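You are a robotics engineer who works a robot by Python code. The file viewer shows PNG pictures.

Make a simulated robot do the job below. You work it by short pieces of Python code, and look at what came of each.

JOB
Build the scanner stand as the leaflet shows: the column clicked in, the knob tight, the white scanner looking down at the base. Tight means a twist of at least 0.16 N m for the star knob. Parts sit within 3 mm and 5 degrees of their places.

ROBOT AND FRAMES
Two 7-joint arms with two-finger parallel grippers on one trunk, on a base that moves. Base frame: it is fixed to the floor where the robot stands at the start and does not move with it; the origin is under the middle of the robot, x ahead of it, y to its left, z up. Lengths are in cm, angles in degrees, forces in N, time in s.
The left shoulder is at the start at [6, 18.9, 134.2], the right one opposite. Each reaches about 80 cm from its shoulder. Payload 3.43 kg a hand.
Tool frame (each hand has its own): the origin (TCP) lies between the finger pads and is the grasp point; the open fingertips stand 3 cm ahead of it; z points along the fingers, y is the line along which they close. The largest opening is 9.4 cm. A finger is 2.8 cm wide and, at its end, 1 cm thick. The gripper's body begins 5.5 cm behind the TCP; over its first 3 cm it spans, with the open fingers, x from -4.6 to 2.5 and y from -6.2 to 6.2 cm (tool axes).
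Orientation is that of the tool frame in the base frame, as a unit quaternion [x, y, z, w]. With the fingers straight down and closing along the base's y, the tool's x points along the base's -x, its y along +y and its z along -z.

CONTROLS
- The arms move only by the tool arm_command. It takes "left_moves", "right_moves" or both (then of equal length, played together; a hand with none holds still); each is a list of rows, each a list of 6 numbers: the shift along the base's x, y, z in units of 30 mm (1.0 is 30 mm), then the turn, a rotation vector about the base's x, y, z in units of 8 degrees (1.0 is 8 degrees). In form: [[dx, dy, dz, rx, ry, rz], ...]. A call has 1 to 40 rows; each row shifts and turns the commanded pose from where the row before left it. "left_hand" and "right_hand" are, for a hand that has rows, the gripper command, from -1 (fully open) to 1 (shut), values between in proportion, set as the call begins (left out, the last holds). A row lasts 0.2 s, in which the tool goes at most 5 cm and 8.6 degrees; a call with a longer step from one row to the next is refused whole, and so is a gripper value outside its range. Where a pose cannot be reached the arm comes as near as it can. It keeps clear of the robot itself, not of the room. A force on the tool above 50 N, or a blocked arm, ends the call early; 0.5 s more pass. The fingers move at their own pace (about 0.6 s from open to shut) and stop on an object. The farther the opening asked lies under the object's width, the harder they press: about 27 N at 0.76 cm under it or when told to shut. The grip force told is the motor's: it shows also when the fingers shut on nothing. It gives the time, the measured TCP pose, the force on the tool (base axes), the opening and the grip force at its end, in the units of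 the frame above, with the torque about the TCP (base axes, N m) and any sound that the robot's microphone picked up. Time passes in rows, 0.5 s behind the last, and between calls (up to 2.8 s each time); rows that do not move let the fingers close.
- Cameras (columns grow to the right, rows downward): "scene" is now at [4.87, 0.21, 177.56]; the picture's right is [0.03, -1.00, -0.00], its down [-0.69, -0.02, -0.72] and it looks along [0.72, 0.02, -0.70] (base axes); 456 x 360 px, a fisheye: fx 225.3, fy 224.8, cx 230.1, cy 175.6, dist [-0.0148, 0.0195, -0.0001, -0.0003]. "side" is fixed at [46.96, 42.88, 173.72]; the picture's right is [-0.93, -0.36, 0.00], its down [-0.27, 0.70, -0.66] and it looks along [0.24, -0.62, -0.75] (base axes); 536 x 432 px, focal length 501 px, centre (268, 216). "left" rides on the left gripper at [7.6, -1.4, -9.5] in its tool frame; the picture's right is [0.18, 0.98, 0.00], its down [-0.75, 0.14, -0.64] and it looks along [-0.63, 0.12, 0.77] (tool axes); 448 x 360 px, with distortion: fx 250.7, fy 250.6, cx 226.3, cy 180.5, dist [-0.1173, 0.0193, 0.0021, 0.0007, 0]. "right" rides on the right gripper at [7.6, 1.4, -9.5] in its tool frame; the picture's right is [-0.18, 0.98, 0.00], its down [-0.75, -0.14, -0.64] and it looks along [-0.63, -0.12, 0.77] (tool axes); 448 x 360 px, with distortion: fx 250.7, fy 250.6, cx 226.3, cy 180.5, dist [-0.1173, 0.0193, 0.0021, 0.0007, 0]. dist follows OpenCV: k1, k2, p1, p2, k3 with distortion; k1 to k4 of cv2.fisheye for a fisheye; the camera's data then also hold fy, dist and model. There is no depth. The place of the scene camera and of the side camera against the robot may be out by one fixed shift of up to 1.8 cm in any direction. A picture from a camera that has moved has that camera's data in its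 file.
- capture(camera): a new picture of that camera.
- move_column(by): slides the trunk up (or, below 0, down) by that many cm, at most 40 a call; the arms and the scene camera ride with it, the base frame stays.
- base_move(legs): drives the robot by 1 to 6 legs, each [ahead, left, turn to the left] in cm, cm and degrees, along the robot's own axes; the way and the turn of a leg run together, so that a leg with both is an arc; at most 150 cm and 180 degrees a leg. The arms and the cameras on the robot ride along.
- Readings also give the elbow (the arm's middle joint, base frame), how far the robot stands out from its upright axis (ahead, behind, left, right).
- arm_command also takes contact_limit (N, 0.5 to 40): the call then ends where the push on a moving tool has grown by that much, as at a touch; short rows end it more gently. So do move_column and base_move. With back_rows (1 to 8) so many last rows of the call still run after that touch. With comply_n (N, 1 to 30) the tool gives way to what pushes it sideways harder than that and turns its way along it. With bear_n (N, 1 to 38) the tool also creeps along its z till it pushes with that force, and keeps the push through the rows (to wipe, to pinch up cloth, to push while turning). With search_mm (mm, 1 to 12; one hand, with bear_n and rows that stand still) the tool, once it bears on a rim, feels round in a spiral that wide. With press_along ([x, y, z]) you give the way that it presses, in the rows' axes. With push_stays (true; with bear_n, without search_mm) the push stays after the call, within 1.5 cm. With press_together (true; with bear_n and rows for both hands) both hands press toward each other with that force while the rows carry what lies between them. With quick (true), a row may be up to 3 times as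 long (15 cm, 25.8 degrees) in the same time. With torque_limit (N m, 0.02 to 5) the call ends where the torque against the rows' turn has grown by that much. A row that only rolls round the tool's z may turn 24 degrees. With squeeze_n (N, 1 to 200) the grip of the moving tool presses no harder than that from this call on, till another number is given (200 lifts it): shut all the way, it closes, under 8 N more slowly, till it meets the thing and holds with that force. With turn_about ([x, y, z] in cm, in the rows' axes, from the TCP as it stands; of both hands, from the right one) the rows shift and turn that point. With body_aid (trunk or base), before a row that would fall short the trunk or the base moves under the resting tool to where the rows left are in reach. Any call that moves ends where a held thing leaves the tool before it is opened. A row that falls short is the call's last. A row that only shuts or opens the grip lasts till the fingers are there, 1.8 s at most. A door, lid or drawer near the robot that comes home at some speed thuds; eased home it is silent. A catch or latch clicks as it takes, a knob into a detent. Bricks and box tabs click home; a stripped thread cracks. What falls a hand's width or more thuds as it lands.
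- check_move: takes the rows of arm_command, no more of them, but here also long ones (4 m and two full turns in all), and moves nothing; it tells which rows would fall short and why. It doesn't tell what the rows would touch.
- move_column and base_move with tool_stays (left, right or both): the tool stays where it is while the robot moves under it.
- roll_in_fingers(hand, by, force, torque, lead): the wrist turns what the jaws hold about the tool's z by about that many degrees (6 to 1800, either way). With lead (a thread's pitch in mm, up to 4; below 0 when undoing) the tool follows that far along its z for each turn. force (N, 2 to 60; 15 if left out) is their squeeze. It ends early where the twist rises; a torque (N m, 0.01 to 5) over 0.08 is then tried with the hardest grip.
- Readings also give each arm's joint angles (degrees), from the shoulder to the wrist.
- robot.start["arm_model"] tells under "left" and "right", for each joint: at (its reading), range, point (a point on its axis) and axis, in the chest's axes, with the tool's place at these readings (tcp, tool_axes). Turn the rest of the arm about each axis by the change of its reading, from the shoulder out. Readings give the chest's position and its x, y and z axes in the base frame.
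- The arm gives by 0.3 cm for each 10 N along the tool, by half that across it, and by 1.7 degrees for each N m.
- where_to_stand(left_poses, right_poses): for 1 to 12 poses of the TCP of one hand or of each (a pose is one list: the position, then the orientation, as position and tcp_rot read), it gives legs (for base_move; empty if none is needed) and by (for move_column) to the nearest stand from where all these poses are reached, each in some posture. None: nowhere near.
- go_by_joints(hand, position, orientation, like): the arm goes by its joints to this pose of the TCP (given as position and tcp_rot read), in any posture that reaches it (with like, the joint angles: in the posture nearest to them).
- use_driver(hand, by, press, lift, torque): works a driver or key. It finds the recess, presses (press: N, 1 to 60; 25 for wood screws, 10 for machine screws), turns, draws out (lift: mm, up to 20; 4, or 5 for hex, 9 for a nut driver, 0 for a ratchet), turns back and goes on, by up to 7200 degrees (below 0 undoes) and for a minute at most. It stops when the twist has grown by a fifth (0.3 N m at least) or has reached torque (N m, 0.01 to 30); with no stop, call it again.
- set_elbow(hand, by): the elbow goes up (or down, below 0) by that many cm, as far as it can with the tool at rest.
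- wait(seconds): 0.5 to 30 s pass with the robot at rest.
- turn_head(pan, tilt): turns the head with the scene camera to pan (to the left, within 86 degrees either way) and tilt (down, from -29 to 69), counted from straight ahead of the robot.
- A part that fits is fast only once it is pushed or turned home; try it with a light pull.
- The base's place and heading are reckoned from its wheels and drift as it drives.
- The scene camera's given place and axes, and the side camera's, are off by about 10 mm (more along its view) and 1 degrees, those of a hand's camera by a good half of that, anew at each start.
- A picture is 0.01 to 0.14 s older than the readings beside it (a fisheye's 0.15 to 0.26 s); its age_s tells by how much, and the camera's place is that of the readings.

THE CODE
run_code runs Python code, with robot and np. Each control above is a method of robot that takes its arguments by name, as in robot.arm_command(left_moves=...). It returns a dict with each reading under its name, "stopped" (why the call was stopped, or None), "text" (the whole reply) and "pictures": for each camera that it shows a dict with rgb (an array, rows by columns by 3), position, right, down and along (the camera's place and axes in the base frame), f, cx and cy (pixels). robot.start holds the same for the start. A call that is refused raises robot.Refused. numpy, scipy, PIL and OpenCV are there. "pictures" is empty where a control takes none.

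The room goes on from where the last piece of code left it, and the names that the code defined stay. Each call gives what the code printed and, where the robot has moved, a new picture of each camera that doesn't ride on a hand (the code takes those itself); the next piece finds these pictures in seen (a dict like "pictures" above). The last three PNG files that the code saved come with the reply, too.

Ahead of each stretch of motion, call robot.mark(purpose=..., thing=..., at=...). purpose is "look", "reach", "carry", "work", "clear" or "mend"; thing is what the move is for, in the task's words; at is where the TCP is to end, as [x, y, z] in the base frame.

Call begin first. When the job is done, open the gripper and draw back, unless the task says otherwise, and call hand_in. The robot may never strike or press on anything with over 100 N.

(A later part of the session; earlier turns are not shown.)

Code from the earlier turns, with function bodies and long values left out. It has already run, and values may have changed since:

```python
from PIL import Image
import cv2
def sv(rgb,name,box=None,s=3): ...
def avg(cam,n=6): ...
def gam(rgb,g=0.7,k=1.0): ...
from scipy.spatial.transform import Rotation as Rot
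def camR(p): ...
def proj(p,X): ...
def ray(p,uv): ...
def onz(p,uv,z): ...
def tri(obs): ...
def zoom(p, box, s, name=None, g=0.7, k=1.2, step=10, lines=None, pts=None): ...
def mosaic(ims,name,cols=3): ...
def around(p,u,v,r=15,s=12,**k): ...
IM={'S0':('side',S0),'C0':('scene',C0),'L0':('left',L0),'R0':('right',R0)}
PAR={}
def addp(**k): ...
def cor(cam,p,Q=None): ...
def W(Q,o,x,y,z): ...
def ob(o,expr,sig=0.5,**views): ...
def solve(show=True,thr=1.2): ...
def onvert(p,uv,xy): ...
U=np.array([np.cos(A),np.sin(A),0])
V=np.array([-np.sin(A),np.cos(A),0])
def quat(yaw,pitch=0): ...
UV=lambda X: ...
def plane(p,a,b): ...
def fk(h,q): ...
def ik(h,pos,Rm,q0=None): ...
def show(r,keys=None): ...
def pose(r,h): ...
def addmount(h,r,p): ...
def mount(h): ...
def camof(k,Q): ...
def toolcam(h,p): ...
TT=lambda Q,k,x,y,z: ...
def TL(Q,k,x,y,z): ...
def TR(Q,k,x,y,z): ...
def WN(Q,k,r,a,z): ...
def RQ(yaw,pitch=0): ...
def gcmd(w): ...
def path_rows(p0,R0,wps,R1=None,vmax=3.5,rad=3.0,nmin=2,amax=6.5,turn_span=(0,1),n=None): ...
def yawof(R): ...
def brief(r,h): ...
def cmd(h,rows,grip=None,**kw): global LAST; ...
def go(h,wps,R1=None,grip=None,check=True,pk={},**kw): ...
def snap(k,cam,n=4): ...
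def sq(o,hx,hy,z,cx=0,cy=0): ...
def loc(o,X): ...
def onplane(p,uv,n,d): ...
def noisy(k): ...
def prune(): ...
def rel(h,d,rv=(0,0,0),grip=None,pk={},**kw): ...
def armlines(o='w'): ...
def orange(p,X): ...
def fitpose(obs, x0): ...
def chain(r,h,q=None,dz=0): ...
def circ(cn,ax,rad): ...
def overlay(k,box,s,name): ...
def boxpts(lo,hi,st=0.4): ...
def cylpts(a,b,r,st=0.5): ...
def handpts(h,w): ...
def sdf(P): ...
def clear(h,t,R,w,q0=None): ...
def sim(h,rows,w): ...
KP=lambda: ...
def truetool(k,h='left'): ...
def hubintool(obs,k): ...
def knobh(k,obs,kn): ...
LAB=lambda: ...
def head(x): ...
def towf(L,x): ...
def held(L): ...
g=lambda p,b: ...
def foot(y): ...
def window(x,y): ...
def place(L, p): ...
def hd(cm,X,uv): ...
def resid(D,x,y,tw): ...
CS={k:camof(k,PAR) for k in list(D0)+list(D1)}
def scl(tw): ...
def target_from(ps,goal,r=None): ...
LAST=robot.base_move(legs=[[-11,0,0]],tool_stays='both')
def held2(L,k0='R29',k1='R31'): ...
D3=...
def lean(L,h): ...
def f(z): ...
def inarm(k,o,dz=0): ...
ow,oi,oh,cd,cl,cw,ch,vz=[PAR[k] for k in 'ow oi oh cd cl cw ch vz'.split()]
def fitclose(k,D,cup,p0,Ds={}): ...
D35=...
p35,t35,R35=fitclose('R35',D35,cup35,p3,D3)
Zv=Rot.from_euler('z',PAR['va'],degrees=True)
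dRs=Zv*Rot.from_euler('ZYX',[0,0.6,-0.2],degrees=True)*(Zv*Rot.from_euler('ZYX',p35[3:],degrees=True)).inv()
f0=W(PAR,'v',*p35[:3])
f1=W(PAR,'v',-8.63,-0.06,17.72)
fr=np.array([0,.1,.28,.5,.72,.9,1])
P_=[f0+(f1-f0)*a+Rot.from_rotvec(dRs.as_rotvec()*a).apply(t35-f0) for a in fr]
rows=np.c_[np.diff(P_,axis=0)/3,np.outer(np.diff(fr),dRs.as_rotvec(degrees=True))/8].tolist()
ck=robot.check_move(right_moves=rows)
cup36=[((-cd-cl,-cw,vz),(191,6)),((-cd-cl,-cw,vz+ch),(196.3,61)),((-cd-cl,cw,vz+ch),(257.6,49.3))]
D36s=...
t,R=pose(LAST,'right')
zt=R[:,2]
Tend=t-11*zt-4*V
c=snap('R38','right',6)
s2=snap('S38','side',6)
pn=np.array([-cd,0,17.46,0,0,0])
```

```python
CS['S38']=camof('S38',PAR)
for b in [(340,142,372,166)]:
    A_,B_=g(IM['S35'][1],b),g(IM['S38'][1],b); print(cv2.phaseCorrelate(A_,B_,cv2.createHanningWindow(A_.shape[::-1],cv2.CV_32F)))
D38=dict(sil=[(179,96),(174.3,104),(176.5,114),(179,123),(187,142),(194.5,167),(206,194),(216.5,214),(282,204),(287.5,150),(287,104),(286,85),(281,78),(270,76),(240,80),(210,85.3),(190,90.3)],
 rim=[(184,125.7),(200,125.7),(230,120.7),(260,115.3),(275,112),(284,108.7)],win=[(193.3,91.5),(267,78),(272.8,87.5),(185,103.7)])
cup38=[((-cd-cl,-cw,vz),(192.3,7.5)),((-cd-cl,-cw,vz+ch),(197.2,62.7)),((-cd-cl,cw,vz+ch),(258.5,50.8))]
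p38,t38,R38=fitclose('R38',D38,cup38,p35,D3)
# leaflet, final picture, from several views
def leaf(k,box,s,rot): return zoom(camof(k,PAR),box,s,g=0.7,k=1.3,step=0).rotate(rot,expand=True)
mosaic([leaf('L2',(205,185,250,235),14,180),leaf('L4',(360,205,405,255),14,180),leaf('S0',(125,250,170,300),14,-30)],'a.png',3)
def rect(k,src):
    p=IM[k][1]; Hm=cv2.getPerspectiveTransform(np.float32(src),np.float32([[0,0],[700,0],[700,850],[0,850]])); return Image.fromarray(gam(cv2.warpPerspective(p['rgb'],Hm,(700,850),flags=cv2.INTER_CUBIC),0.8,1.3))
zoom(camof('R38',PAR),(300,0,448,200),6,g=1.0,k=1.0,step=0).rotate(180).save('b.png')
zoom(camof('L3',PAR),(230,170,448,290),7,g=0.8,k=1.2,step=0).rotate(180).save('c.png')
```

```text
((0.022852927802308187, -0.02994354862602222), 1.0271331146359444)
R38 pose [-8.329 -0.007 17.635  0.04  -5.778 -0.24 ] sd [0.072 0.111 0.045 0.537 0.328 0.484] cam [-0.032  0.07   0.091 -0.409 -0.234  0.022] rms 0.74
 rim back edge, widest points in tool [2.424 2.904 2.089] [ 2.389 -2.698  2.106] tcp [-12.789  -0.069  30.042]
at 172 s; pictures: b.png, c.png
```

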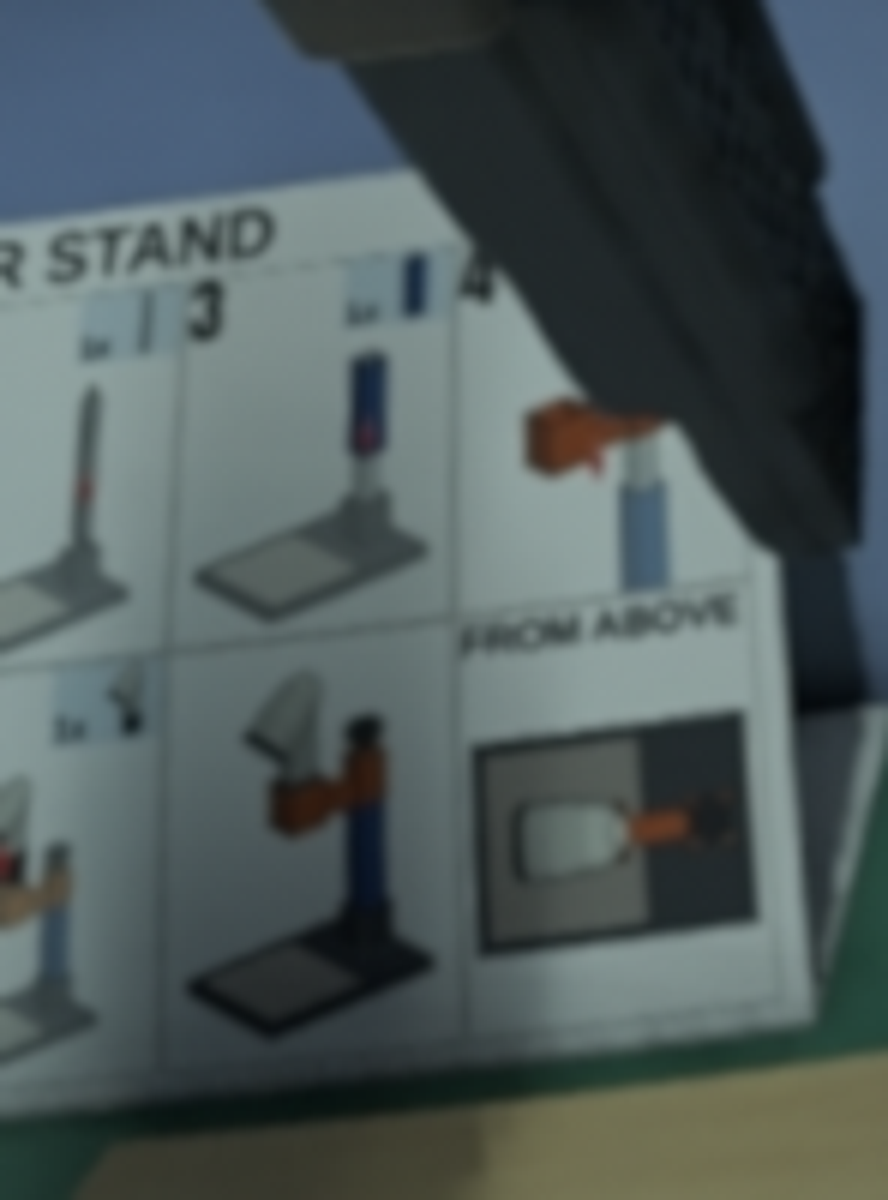

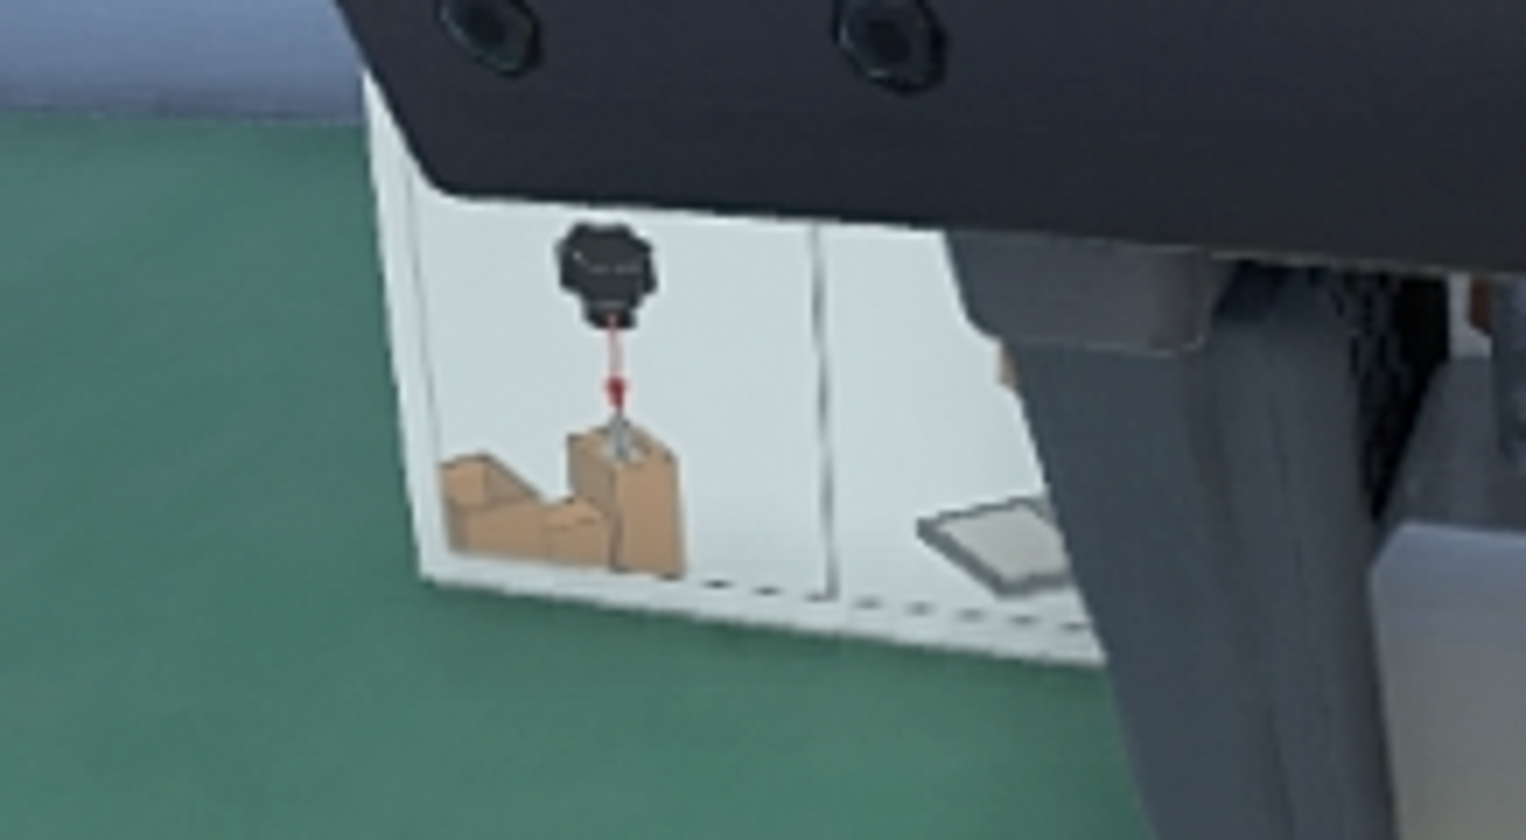

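```python
t,R=pose(LAST,'right'); d=R@np.array([0.65,0.08,0])
robot.mark(purpose='mend',thing='white scanner',at=(t+d+1.0*U+[0,0,0.3]).round(1).tolist())
cmd('right',[list(d/6)+[0,0,0]]*2+[[0]*6]*2,1.0)
assert 5.1<LAST['right_grip_width']<5.4
tg=t38+d; pm=np.array([-8.35,-0.03,17.62,0,-5.65,-0.3])
dRs=Zv*Rot.from_euler('ZYX',[0,0.3,0],degrees=True)*(Zv*Rot.from_euler('ZYX',pm[3:],degrees=True)).inv()
f0=W(PAR,'v',*pm[:3]); f1=W(PAR,'v',-8.62,0,17.75)
P_=[f0+(f1-f0)*a+Rot.from_rotvec(dRs.as_rotvec()*a).apply(tg-f0) for a in fr]
rows=np.c_[np.diff(P_,axis=0)/3,np.outer(np.diff(fr),dRs.as_rotvec(degrees=True))/8].tolist()
ck=robot.check_move(right_moves=rows); print(ck['text'],P_[-1]-P_[0]); assert 'every row' in ck['text']
cmd('right',rows+[[0]*6]*2)
c=snap('R39','right',6); s2=snap('S39','side',6)
zoom(c,(140,0,340,230),6,'a.png',g=0.6,k=1.5)
zoom(s2,(325,135,410,228),12,'b.png',g=0.55,k=1.5,step=5,lines=scl(lambda L:place(L,pn))[:5])
```

```text
right t 172.8 pos [ 53.09 -22.83 110.51] yaw -17.25 zlean [ 36.09 -11.04] F [3.1, -2.9, 5.2] M [-0.17, -0.05, -0.11] w 5.15 gf 27.1 stopped None
   > left_mean force: [-0.13, -0.04, -0.24]
   > right_mean force: [3.57, -2.52, 5.22]
   > right joints allow a turn about the tool's z of: [40.0, -350.0]
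every row is in reach [ 0.949 -0.317  0.577]
right t 174.5 pos [ 53.99 -23.02 110.85] yaw -16.92 zlean [31.24 -9.31] F [0.3, -0.9, -1.5] M [-0.01, 0.02, -0.03] w 5.15 gf 27.0 stopped None
   > left_mean force: [0.22, 0.68, 0.1]
   > right_mean force: [0.05, 0.51, -2.21]
   > right joints allow a turn about the tool's z of: [70.0, -340.0]
at 175 s; pictures: scene, side, a.png, b.png
```

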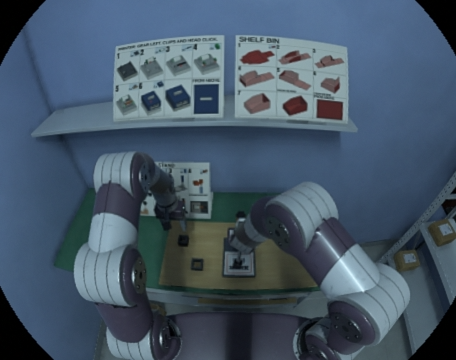

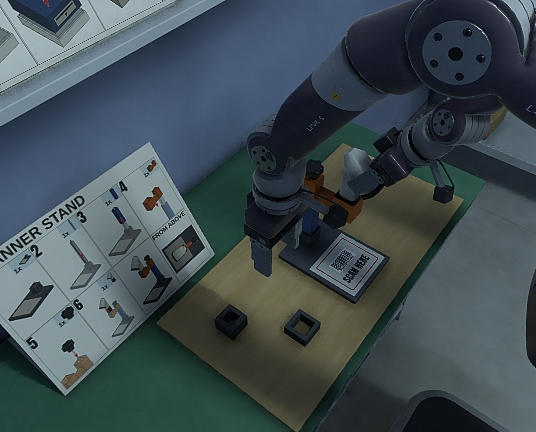

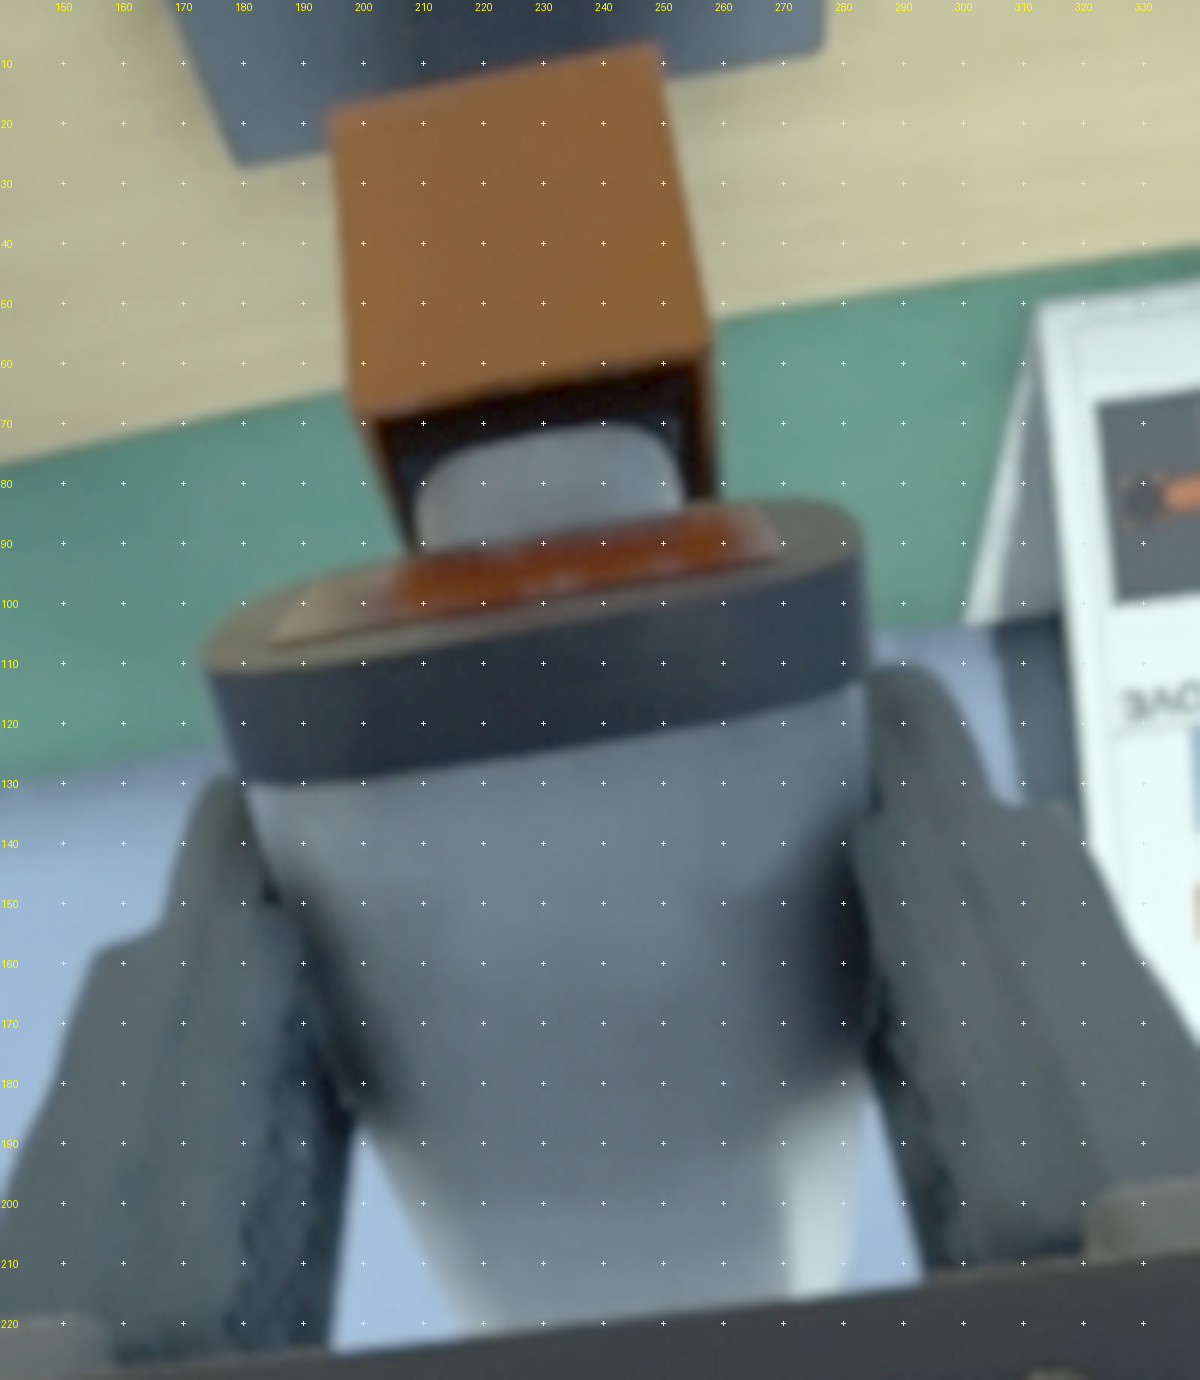

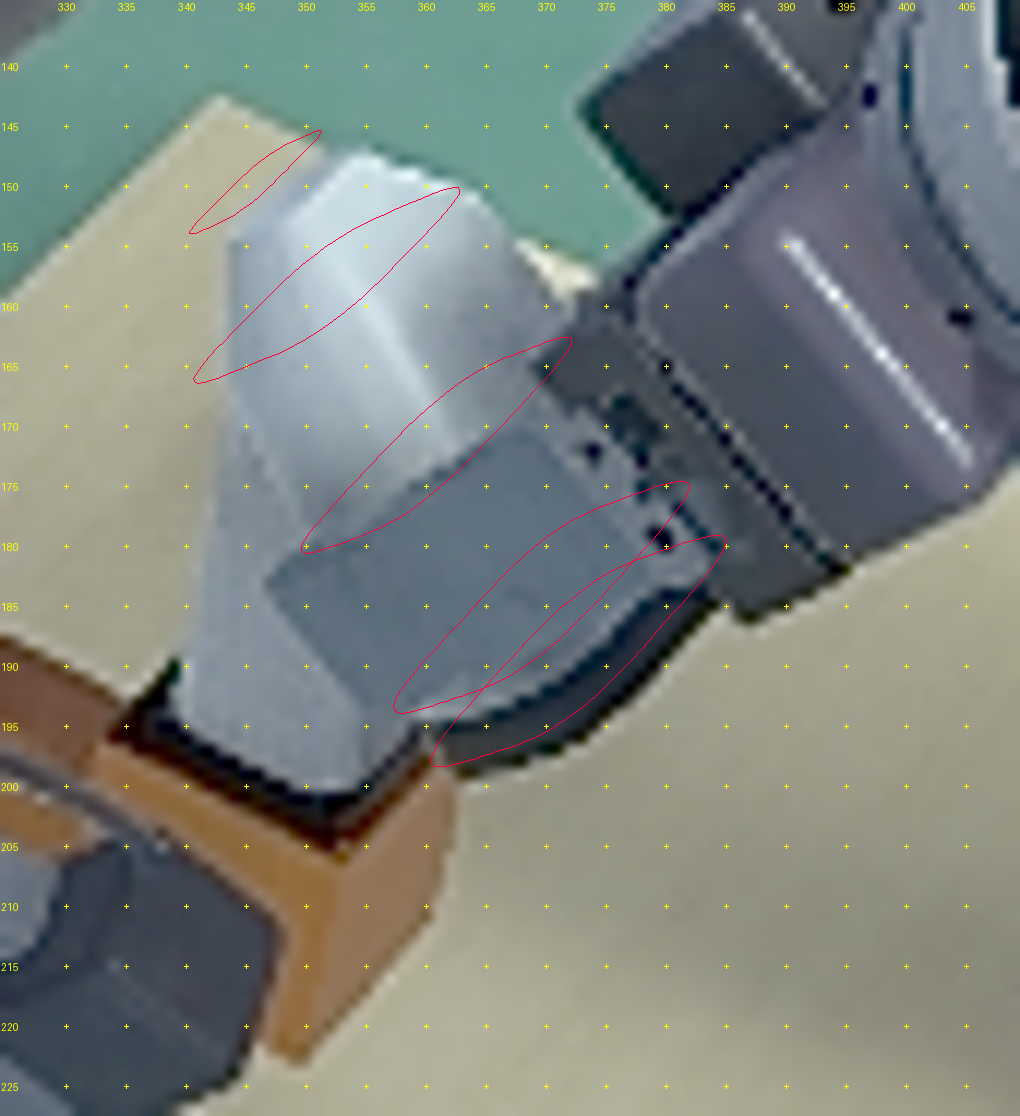

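```python
CS['S39']=camof('S39',PAR)
D39=dict(sil=[(178,102),(173,109.5),(175.7,119),(178.8,128),(186,146),(194.5,173),(206,200),(216,219),(279.5,210),(284.3,112),(283.5,91),(279,84),(268,82.3),(240,86),(210,91.5),(190,96)],
 rim=[(183,130.3),(200,129.7),(230,124.8),(260,119.2),(275,115.8),(282.5,113.3)],win=[(192,97.7),(265,84),(270,92.3),(184,108)])
cup39=[((-cd-cl,-cw,vz),(193.8,17.3)),((-cd-cl,cw,vz),(249.2,6)),((-cd-cl,-cw,vz+ch),(198,68.3)),((-cd-cl,cw,vz+ch),(258.5,56.8))]
D39s={'S39':dict(sil=[(343.4,154.5),(348,150.5),(354.3,146.6),(359,148.2),(365,151),(371,158.3),(343.5,163),(346.3,173),(364,199.5),(373,196.3),(380,189)])}
p39,t39,R39=fitclose('R39',D39,cup39,pm,D39s)
dRs=Zv*Rot.from_euler('ZYX',[p39[3],0.3,p39[5]],degrees=True)*(Zv*Rot.from_euler('ZYX',p39[3:],degrees=True)).inv()
f0=W(PAR,'v',*p39[:3]); f1=W(PAR,'v',-8.62,p39[1]*0.5,17.66)
fr2=np.array([0,.2,.5,.8,1]); P_=[f0+(f1-f0)*a+Rot.from_rotvec(dRs.as_rotvec()*a).apply(t39-f0) for a in fr2]
rows=np.c_[np.diff(P_,axis=0)/3,np.outer(np.diff(fr2),dRs.as_rotvec(degrees=True))/8].tolist(); print(P_[-1]-P_[0],dRs.as_rotvec(degrees=True))
assert -4<p39[4]<-1.5
cmd('right',rows+[[0]*6]*3)
c=snap('R40','right',6); s2=snap('S40','side',6)
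zoom(c,(165,0,305,150),8,'a.png',g=0.6,k=1.5,step=5)
zoom(s2,(325,135,410,228),12,'b.png',g=0.55,k=1.5,step=5,lines=scl(lambda L:place(L,pn))[:5])
```

```text
R39 pose [-8.424 -0.107 17.489 -0.025 -2.224 -0.089] sd [0.074 0.11  0.051 0.532 0.341 0.51 ] cam [-0.147 -0.057 -0.001 -0.373 -0.612 -0.038] rms 0.88
 rim back edge, widest points in tool [2.128 2.768 2.132] [ 2.082 -2.833  2.141] tcp [-12.26   -0.067  29.981]
[ 0.359 -0.051  0.328] [ 0.716  2.42  -0.   ]
right t 176.0 pos [ 54.28 -23.08 111.2 ] yaw -16.98 zlean [29.33 -8.53] F [0.4, -0.5, -0.3] M [-0.02, -0.05, -0.01] w 5.15 gf 26.7 stopped None
   > left_mean force: [-0.27, -0.35, -0.29]
   > right_mean force: [0.7, -0.72, -1.94]
   > right joints allow a turn about the tool's z of: [90.0, -340.0]
at 176 s; pictures: scene, side, a.png, b.png
```

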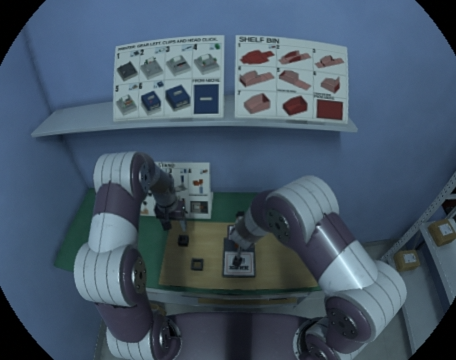

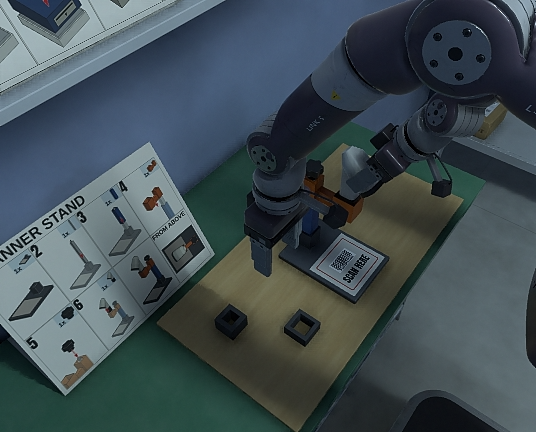

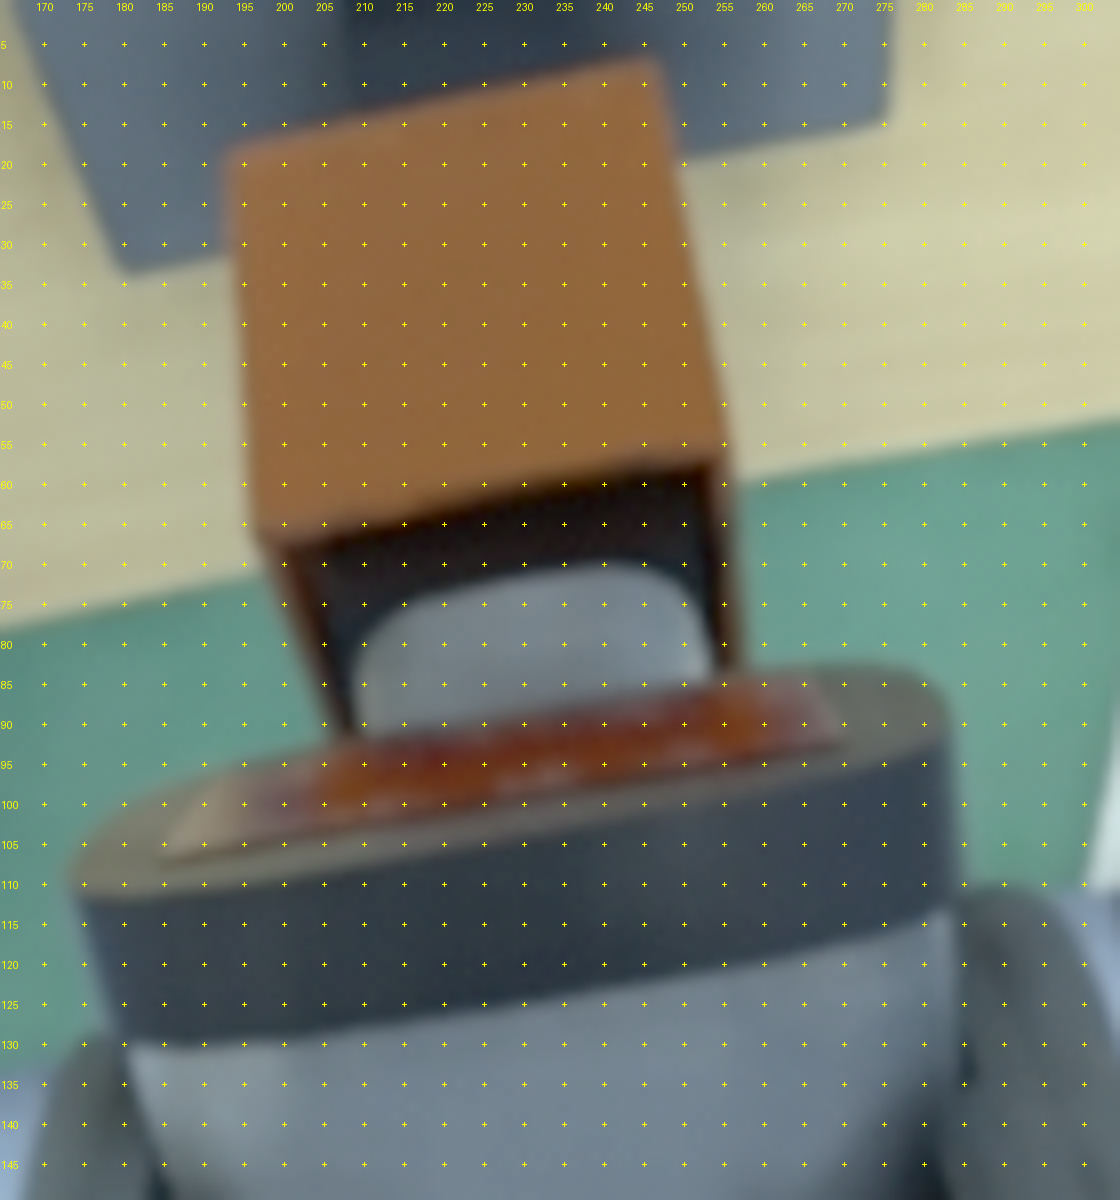

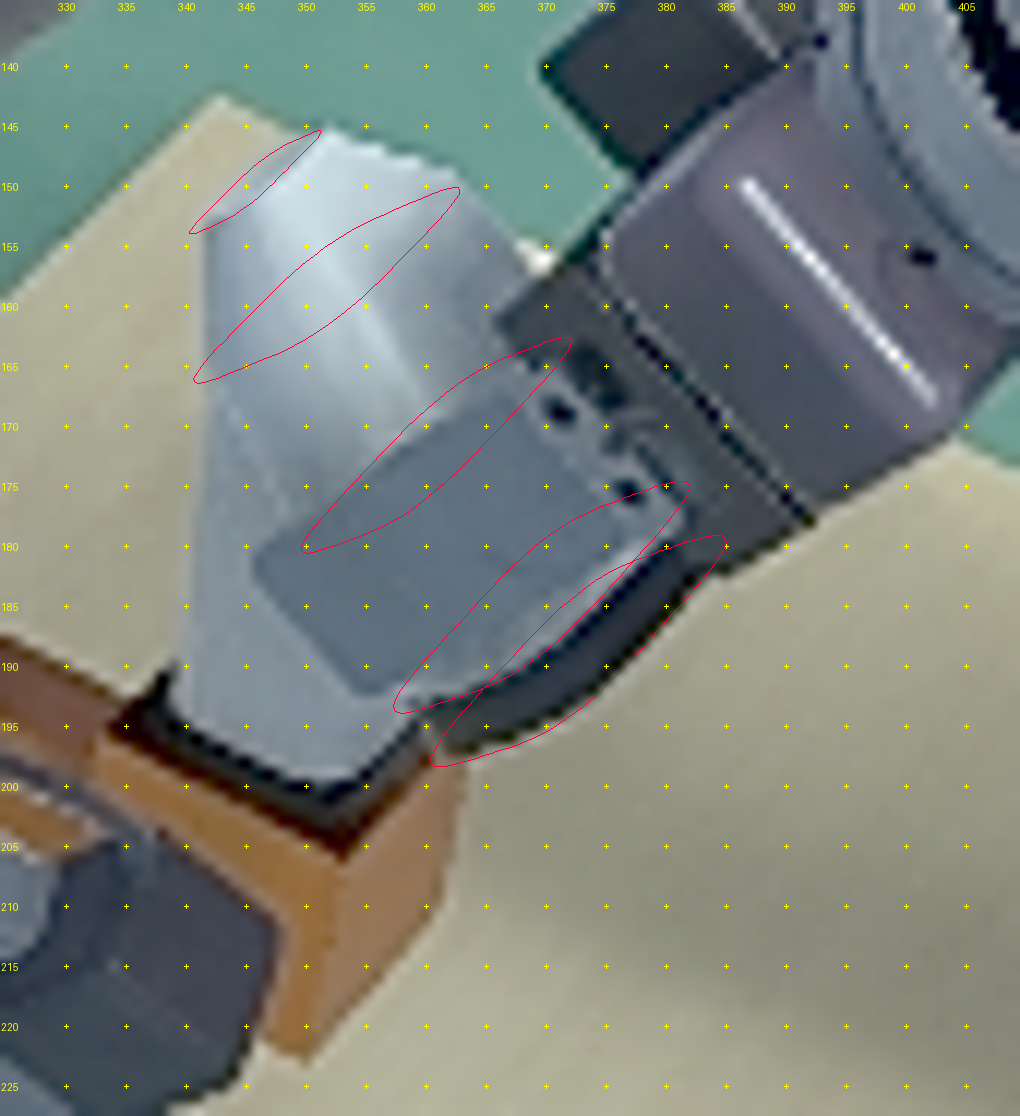

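```python
CS['S40']=camof('S40',PAR)
cup40=[((-cd-cl,-cw,vz),(192.4,17.7)),((-cd-cl,cw,vz),(247,6.3)),((-cd-cl,-cw,vz+ch),(196,66)),((-cd-cl,cw,vz+ch),(256.2,54.5))]
p40,t40,R40=fitclose('R40',D39,cup40,pn)
t,R=pose(LAST,'right')
robot.mark(purpose='work',thing='white scanner',at=(t-[0,0,0.4]).round(1).tolist())
cmd('right',[[0,0,-0.05,0,0,0]]*6+[[0]*6]*3,contact_limit=20)
c=snap('R41','right',6); s2=snap('S41','side',6)
zoom(c,(165,0,305,150),8,'a.png',g=0.6,k=1.5,step=5)
zoom(s2,(325,135,410,228),12,'b.png',g=0.55,k=1.5,step=5,lines=scl(lambda L:place(L,pn))[:5])
```

```text
R40 pose [-8.503  0.006 17.479 -0.199  0.851  0.143] sd [0.084 0.115 0.084 0.558 0.378 0.551] cam [ 0.021 -0.121 -0.008 -0.212 -0.152 -0.025] rms 0.79
 rim back edge, widest points in tool [2.107 2.768 2.168] [ 2.069 -2.833  2.163] tcp [-11.698   0.002  30.175]
right t 178.0 pos [ 54.24 -23.07 110.71] yaw -16.87 zlean [29.35 -8.51] F [-3.9, -0.5, 8.3] M [-0.05, 0.03, -0.03] w 5.15 gf 27.3 stopped None
   > left_mean force: [0.48, -0.24, 0.1]
   > right_mean force: [-3.56, 1.24, 8.66]
   > right joints allow a turn about the tool's z of: [80.0, -340.0]
at 178 s; pictures: scene, side, a.png, b.png
```

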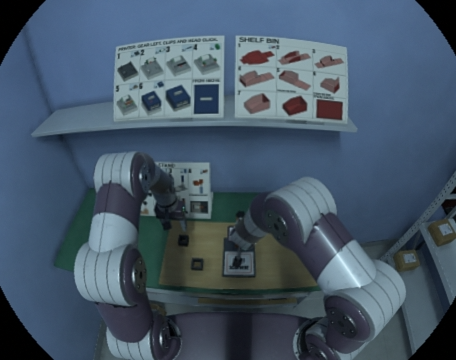

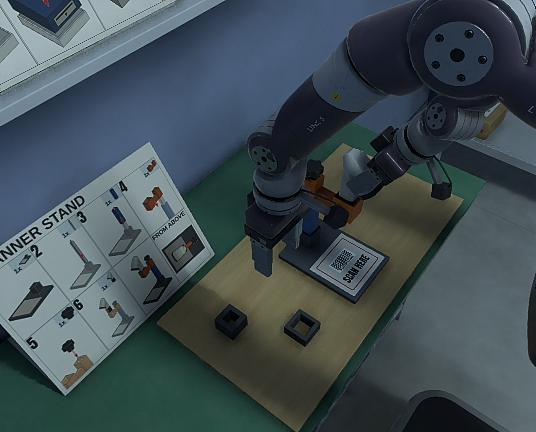

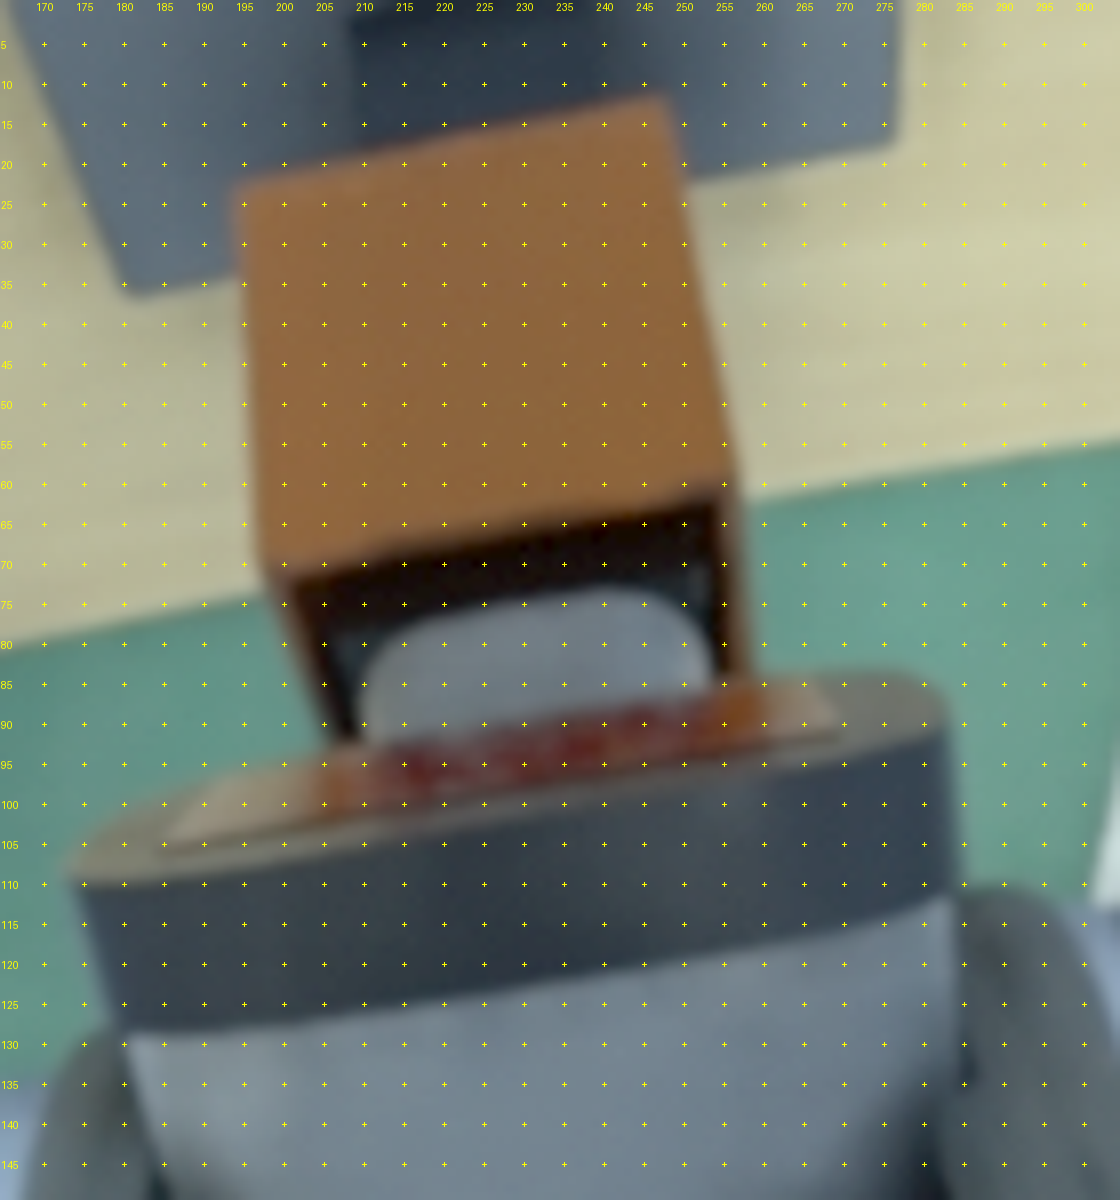

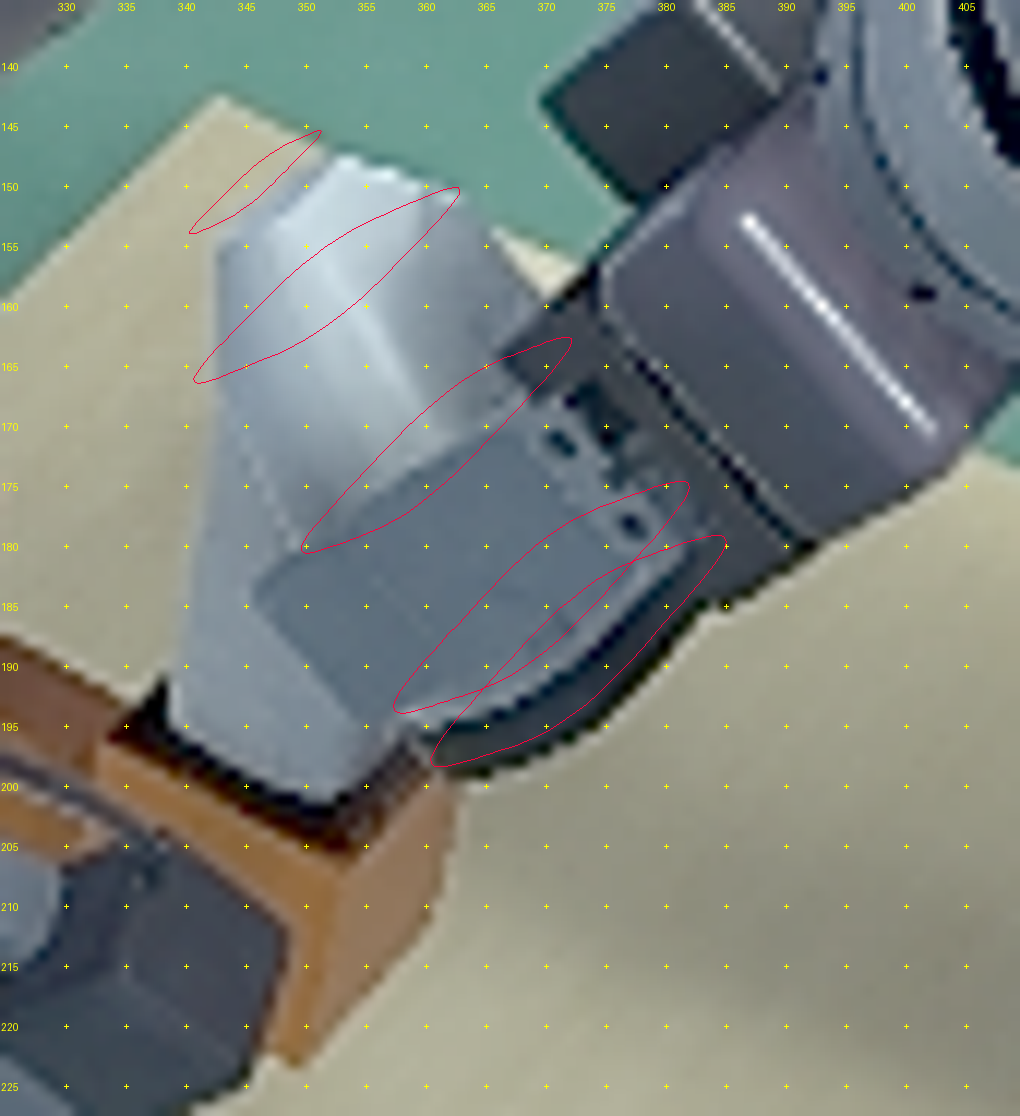

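```python
CS['S41']=camof('S41',PAR)
D41=dict(sil=[(178,101.8),(172.5,108.3),(175.5,118),(178.6,127.5),(284.5,110),(283,89),(279,84.3),(268,83),(240,86.8),(210,92),(190,96.7)],
 rim=[(183,128.7),(200,127.7),(230,123.3),(260,117.7),(275,114.4),(282.5,111.7)],win=[(191.5,98.3),(265.3,84.3),(270,91.5),(183.7,106.8)])
cup41=[((-cd-cl,-cw,vz),(193.2,22.2)),((-cd-cl,cw,vz),(248.2,11)),((-cd-cl,-cw,vz+ch),(196.8,70)),((-cd-cl,cw,vz+ch),(257,58.7))]
p41,t41,R41=fitclose('R41',D41,cup41,pn)
mosaic([zoom(camof(k,PAR),(328,180,368,228),10,g=0.55,k=1.5,step=5) for k in ['S32','S35','S36','S39','S40','S41']],'a.png',3)
# height of the handle's lower edge over the cup's corner, along the picture's columns
for k in ['S32','S35','S36','S39','S40','S41']:
    im=IM[k][1]['rgb'].astype(float); b=im[:,:,2]; out=[]
    for u in (342,345,348):
        col=b[190:206,u]; hi=np.median(b[186:191,u]); j=int(np.argmax(col<hi*.5)); out.append(189+j+(col[j-1]-hi*.5)/(col[j-1]-col[j]))
    o2=[]
    for u in (352,354,356,358):
        col=b[208:228,u]; lo=col[2]; hi=col[-1]; m=(lo+hi)/2; j=int(np.argmax((col>m)&(np.arange(20)>2))); o2.append(207+j+(m-col[j-1])/(col[j]-col[j-1]))
    print(k,np.mean(out).round(2),np.mean(o2).round(2))
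r=robot.wait(seconds=0.5); brief(r,'right')
```

```text
R41 pose [-8.344 -0.041 17.429 -0.531 -1.674  0.042] sd [0.117 0.145 0.133 0.656 0.48  0.637] cam [ 0.174 -0.117  0.195 -0.248 -0.255  0.029] rms 0.84
 rim back edge, widest points in tool [2.15  2.767 2.085] [ 2.137 -2.835  2.061] tcp [-11.872   0.003  29.901]
S32 197.93 217.36
S35 197.81 217.57
S36 197.82 217.42
S39 197.95 217.43
S40 197.36 217.65
S41 198.75 217.6
right t 178.5 pos [ 54.24 -23.07 110.71] yaw -16.87 zlean [29.35 -8.51] F [-2.4, 1.8, 8.9] M [-0.07, 0.05, -0.04] w 5.15 gf 26.7 stopped None
   > left_mean force: [0.06, -0.13, -0.23]
   > right_mean force: [-3.68, 1.2, 9.01]
at 179 s; pictures: scene, side, a.png
```

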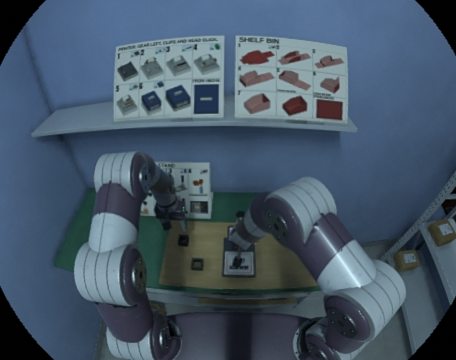

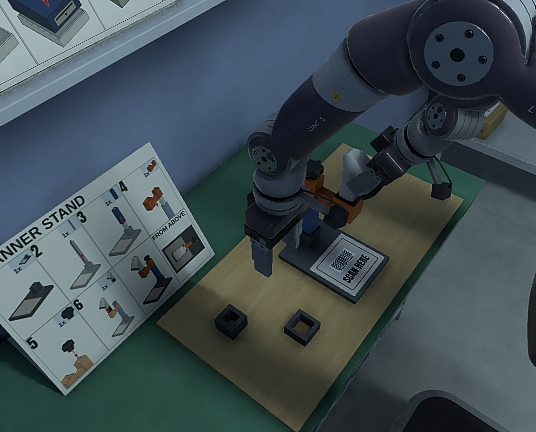

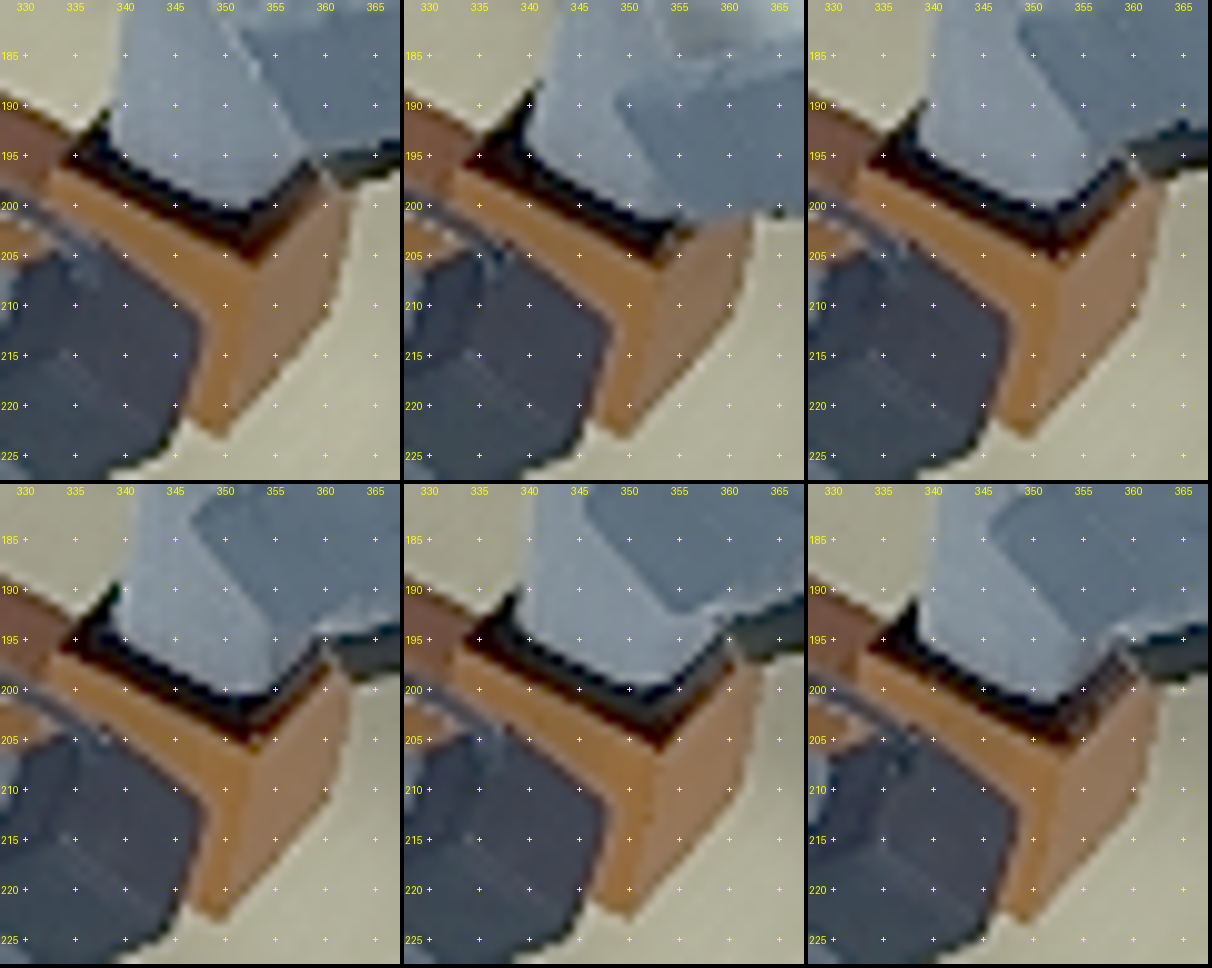

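```python
def cop(r,du,dz):
    F=np.array(r['right_mean force']); M=np.array(r['right_moment'])@V; Fu,Fz=F@U,F[2]+1.95
    print('Fu %.2f Fv %.2f floor load %.2f M %.3f'%(Fu,F@V,Fz,M),'centre of pressure u=%.2f'%(((-dz*Fu+(du-1.2)*1.95)-100*M)/Fz-du) if Fz>1 else '')
t,R=pose(LAST,'right'); d=-0.58*U+[0,0,0.78]
robot.mark(purpose='mend',thing='white scanner',at=(t-0.45*U).round(1).tolist())
w=np.array([.2,.3,.3,.2]); rows=np.c_[np.outer(w,d)/3,np.outer(w,-0.4*V)/8].tolist()
r=cmd('right',rows+[[0]*6]*3); cop(r,3.6,12.4)
c=snap('R42','right',6); s2=snap('S42','side',6)
zoom(c,(165,0,305,150),8,'a.png',g=0.6,k=1.5,step=5)
zoom(s2,(325,135,410,228),12,'b.png',g=0.55,k=1.5,step=5,lines=scl(lambda L:place(L,np.array([-8.6,0,17.6,0,-2.3,0])))[:5])
```

```text
right t 180.0 pos [ 53.85 -22.94 111.04] yaw -16.97 zlean [29.82 -8.6 ] F [2.9, -0.8, -2.7] M [-0.06, -0.09, -0.03] w 5.15 gf 26.9 stopped None
   > left_mean force: [-0.03, -0.06, 0.0]
   > right_mean force: [1.47, -0.75, -1.8]
   > right joints allow a turn about the tool's z of: [80.0, -340.0]
Fu 1.62 Fv -0.30 floor load 0.15 M -0.103
at 180 s; pictures: scene, side, a.png, b.png
```

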